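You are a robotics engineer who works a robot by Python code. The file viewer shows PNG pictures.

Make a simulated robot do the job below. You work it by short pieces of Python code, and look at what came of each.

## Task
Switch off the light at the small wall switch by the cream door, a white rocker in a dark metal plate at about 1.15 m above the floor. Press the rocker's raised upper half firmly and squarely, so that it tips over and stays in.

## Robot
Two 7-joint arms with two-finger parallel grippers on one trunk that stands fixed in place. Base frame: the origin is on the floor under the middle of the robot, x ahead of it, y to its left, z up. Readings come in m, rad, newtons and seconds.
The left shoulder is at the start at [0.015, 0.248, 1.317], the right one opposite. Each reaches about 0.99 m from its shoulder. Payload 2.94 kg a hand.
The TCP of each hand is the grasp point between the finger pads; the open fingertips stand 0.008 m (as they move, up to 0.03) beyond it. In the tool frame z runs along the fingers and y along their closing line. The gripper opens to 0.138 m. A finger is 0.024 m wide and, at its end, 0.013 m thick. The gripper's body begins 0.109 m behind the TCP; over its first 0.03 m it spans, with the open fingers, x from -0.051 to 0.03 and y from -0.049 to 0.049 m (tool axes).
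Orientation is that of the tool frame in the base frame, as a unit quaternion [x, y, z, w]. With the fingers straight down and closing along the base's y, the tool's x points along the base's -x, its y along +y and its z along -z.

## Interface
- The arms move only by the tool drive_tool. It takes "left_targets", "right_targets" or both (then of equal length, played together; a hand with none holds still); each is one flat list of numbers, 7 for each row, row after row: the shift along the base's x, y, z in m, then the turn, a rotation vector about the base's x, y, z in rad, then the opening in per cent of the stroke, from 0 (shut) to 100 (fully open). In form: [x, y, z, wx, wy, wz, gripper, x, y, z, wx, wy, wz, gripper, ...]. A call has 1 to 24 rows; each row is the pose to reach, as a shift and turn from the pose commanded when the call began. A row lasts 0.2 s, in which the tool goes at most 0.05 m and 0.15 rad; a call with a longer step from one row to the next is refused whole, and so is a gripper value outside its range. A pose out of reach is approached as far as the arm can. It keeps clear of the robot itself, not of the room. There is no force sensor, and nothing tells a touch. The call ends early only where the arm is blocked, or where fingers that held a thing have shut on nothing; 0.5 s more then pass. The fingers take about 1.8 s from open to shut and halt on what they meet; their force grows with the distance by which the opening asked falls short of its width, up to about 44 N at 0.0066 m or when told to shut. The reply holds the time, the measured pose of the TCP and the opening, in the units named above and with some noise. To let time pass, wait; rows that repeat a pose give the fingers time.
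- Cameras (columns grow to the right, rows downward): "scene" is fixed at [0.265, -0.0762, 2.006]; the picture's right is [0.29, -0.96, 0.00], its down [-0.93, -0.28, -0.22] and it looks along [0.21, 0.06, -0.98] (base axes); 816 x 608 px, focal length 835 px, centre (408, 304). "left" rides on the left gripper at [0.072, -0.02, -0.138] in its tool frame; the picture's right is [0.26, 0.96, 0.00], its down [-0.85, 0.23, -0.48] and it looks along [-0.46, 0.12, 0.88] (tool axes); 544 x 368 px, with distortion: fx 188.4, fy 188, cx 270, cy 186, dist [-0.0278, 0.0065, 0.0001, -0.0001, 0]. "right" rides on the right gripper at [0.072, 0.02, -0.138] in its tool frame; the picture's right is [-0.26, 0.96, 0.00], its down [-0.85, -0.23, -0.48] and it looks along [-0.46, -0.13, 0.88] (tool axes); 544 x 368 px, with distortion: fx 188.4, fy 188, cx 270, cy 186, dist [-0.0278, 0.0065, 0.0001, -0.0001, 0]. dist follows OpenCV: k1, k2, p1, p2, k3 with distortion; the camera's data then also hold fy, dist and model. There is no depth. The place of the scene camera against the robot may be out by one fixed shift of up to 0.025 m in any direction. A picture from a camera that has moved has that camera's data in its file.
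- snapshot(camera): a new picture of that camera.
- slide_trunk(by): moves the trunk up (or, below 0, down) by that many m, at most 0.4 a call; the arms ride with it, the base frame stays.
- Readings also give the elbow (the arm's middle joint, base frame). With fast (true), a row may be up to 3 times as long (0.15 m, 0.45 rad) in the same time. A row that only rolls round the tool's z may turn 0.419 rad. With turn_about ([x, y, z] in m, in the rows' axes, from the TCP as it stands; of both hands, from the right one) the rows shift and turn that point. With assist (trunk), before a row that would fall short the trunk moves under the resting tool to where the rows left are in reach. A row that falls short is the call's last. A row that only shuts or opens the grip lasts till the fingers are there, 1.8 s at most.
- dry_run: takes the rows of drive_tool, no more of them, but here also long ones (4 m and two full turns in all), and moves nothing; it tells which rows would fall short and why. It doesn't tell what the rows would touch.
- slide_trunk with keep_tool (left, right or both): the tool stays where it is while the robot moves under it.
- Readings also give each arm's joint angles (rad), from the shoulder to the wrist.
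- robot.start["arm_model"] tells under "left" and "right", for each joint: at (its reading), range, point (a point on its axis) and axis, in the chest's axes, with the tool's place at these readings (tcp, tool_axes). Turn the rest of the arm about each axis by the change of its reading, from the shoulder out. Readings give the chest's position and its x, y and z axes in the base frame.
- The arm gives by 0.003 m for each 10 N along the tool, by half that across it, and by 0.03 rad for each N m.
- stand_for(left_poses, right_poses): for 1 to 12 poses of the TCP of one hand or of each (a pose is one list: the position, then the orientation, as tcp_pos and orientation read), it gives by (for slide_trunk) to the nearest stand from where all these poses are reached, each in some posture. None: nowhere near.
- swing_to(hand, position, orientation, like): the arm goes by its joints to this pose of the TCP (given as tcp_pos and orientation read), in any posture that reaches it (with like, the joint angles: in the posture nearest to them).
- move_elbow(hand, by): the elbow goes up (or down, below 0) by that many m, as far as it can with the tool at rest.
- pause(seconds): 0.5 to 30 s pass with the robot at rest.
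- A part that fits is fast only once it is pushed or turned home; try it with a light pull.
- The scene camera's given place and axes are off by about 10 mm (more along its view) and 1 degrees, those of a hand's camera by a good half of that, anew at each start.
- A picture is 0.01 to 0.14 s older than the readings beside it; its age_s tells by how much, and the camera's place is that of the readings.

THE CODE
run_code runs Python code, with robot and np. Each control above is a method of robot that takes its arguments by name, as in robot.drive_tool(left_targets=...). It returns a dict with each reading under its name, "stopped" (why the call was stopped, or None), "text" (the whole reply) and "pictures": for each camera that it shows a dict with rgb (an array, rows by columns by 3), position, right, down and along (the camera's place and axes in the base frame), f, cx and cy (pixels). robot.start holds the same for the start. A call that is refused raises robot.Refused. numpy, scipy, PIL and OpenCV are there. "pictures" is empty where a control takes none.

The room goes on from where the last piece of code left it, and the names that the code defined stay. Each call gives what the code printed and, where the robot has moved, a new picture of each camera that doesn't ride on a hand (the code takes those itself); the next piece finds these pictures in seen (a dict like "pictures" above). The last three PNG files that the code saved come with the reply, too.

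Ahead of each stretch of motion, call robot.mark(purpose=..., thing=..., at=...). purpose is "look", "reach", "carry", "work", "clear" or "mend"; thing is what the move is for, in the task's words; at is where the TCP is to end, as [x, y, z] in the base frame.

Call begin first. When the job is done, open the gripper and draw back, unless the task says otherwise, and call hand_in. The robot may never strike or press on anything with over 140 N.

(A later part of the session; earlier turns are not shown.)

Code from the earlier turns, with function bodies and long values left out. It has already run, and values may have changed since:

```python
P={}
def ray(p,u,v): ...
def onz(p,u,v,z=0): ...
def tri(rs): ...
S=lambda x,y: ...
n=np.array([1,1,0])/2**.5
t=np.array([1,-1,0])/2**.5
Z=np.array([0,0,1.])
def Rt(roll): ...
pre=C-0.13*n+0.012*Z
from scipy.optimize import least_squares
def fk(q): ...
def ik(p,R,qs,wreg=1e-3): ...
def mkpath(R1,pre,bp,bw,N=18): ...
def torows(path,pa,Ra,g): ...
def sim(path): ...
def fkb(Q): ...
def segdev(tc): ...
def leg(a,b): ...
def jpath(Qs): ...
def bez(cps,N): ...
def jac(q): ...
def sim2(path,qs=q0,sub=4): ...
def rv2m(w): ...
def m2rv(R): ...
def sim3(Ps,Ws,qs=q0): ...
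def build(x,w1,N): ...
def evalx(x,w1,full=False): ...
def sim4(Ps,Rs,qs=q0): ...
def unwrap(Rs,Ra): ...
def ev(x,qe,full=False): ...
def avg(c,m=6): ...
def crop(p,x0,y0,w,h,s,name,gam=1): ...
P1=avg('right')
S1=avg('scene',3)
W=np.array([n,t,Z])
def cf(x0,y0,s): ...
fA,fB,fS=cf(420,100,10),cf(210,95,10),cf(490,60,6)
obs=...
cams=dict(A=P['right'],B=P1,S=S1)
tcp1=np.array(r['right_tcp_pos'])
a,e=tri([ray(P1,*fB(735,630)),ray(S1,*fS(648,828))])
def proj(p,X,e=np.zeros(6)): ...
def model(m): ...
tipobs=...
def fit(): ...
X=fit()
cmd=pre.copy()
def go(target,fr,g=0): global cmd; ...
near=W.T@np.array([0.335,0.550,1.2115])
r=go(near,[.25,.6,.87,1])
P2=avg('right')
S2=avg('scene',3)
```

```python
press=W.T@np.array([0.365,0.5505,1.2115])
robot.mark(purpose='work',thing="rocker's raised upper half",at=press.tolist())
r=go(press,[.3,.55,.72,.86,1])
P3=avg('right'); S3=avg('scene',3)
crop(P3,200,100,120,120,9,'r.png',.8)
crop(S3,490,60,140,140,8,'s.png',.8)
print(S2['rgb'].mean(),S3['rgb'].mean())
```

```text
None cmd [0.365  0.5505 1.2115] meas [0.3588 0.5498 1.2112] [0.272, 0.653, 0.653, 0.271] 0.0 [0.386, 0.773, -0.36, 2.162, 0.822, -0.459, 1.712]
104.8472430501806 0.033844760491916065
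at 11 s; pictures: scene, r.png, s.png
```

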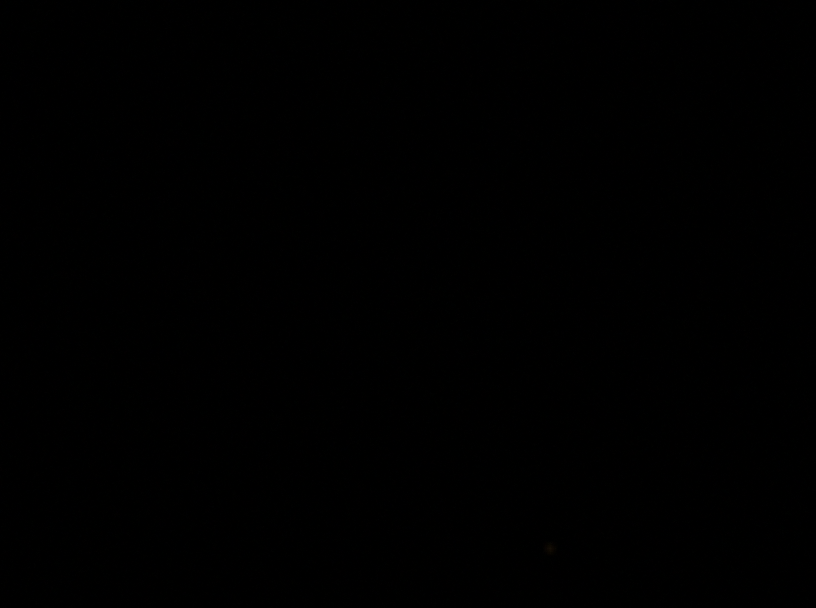

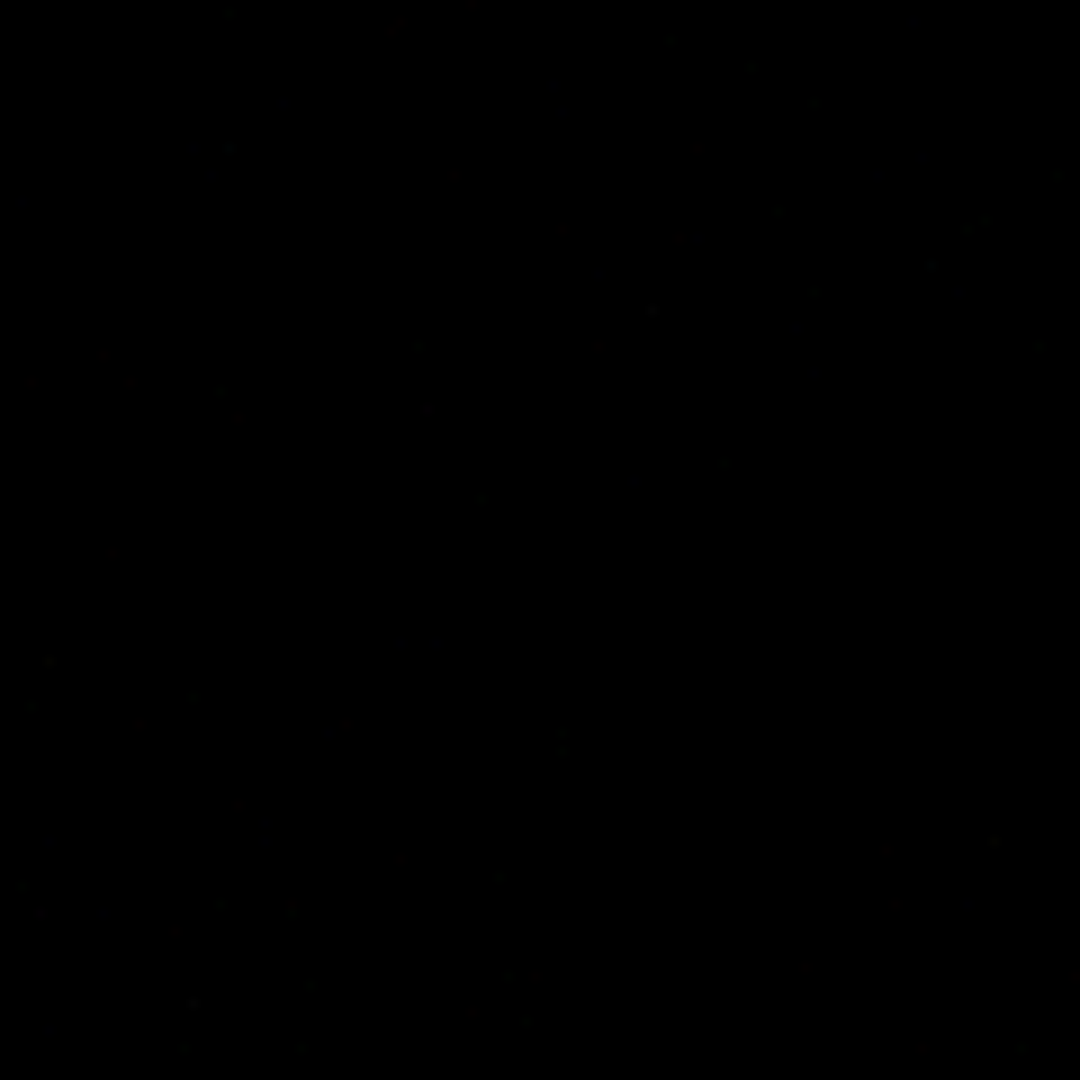

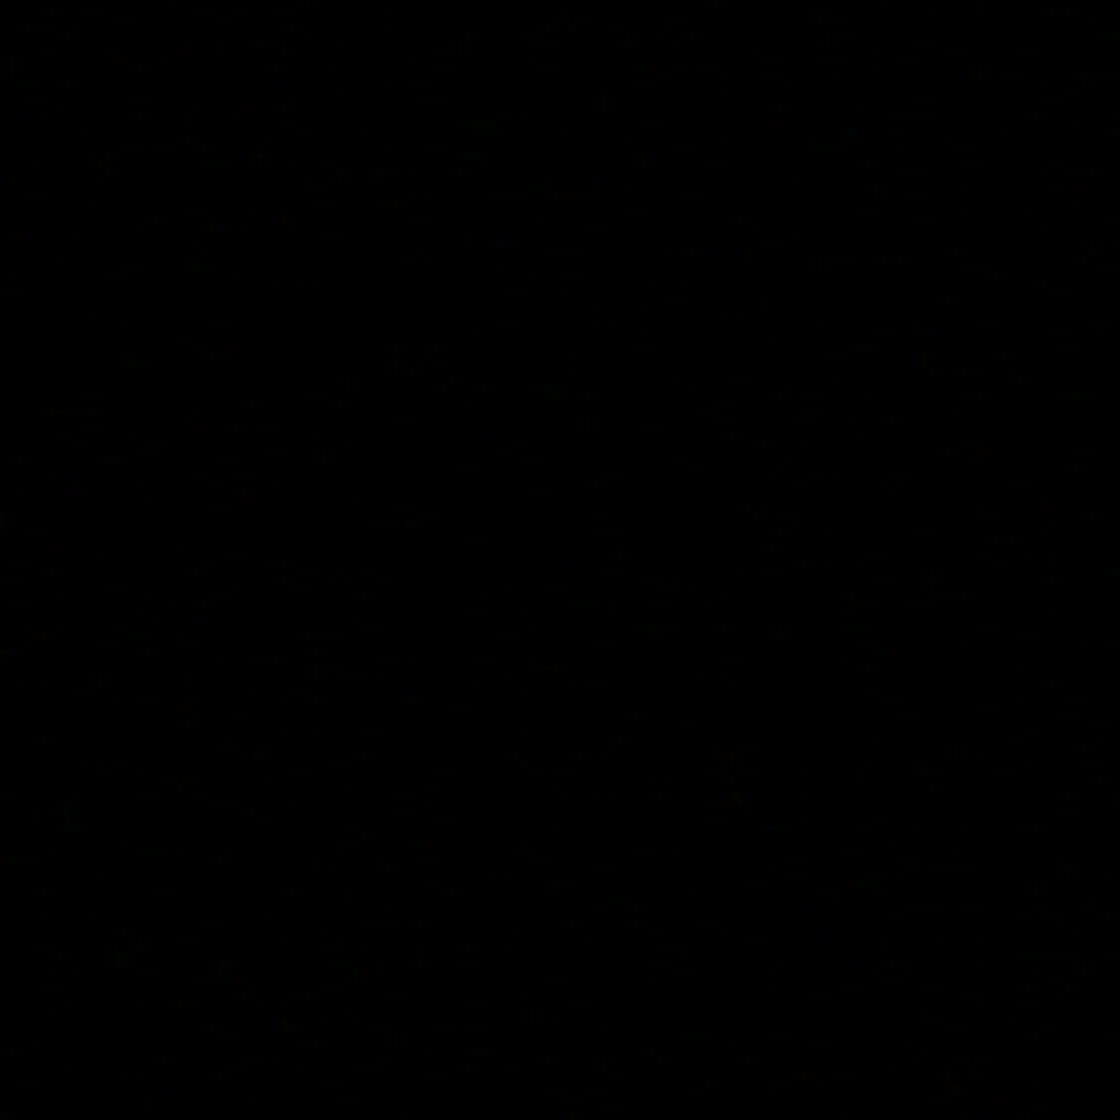

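```python
back=W.T@np.array([0.265,0.5505,1.2115])
robot.mark(purpose='clear',thing='wall switch rocker',at=back.tolist())
r=go(back,[.12,.3,.48,.65,.8,.92,1],[0,0,20,40,60,80,100])
print(r['text'])
for c in('scene','right','left'):
    a=robot.snapshot(camera=c); print(c,a['pictures'][c]['rgb'].mean(),a.get('time_s'),a.get('right_grip_width'))
```

```text
None cmd [0.265  0.5505 1.2115] meas [0.2631 0.5488 1.2115] [0.272, 0.654, 0.652, 0.27] 0.1198 [0.141, 1.031, -0.23, 2.328, 0.967, -0.295, 1.707]
time_s: 13.2
left_tcp_pos: [0.0479, 0.34, 0.4808]
left_orientation: [0.064, 0.997, 0.013, 0.05]
left_grip_width: 0.1377
left_joint angles: [-0.663, 0.194, -0.281, 1.44, 0.009, -0.646, 0.024]
left_elbow: [-0.2002, 0.2922, 1.0092]
right_tcp_pos: [0.5741, -0.202, 1.2115]
right_orientation: [0.272, 0.654, 0.652, 0.27]
right_grip_width: 0.1198
right_joint angles: [0.141, 1.031, -0.23, 2.328, 0.967, -0.295, 1.707]
right_elbow: [0.098, -0.5639, 1.1186]
right joints allow a turn about the tool's z of: [1.745, -6.283]
trunk travel left (down, up): [-0.484, 0.25]
chest position: [0.0085, -0.0006, 1.3129]
chest axes: [[0.9997, 0.0, -0.0238], [0.0, 1.0, 0.0], [0.0238, 0.0, 0.9997]]
scene 0.27459177201582385 None None
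right 0.3561381074168798 None None
left 0.2890824808184143 None None
at 13 s; pictures: scene
```

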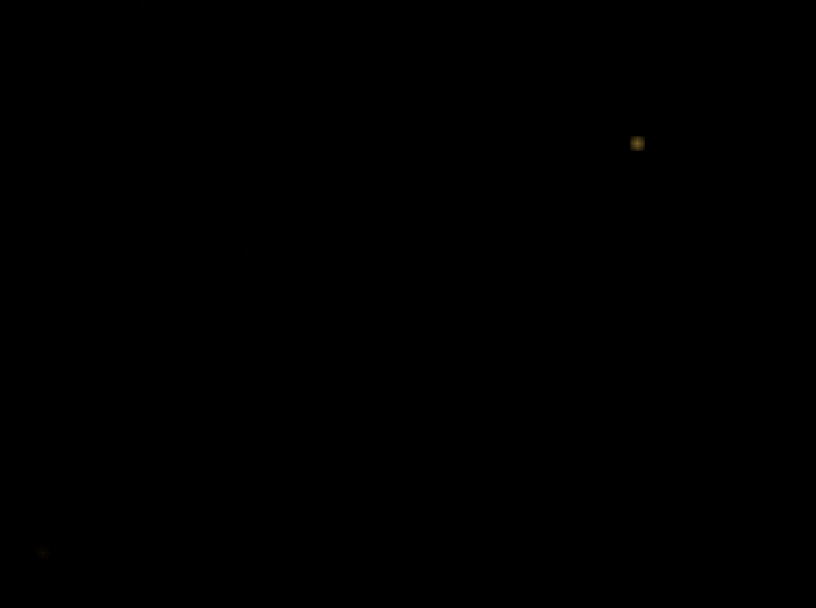

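Request:
hand_in()

```text
Handed in.
```

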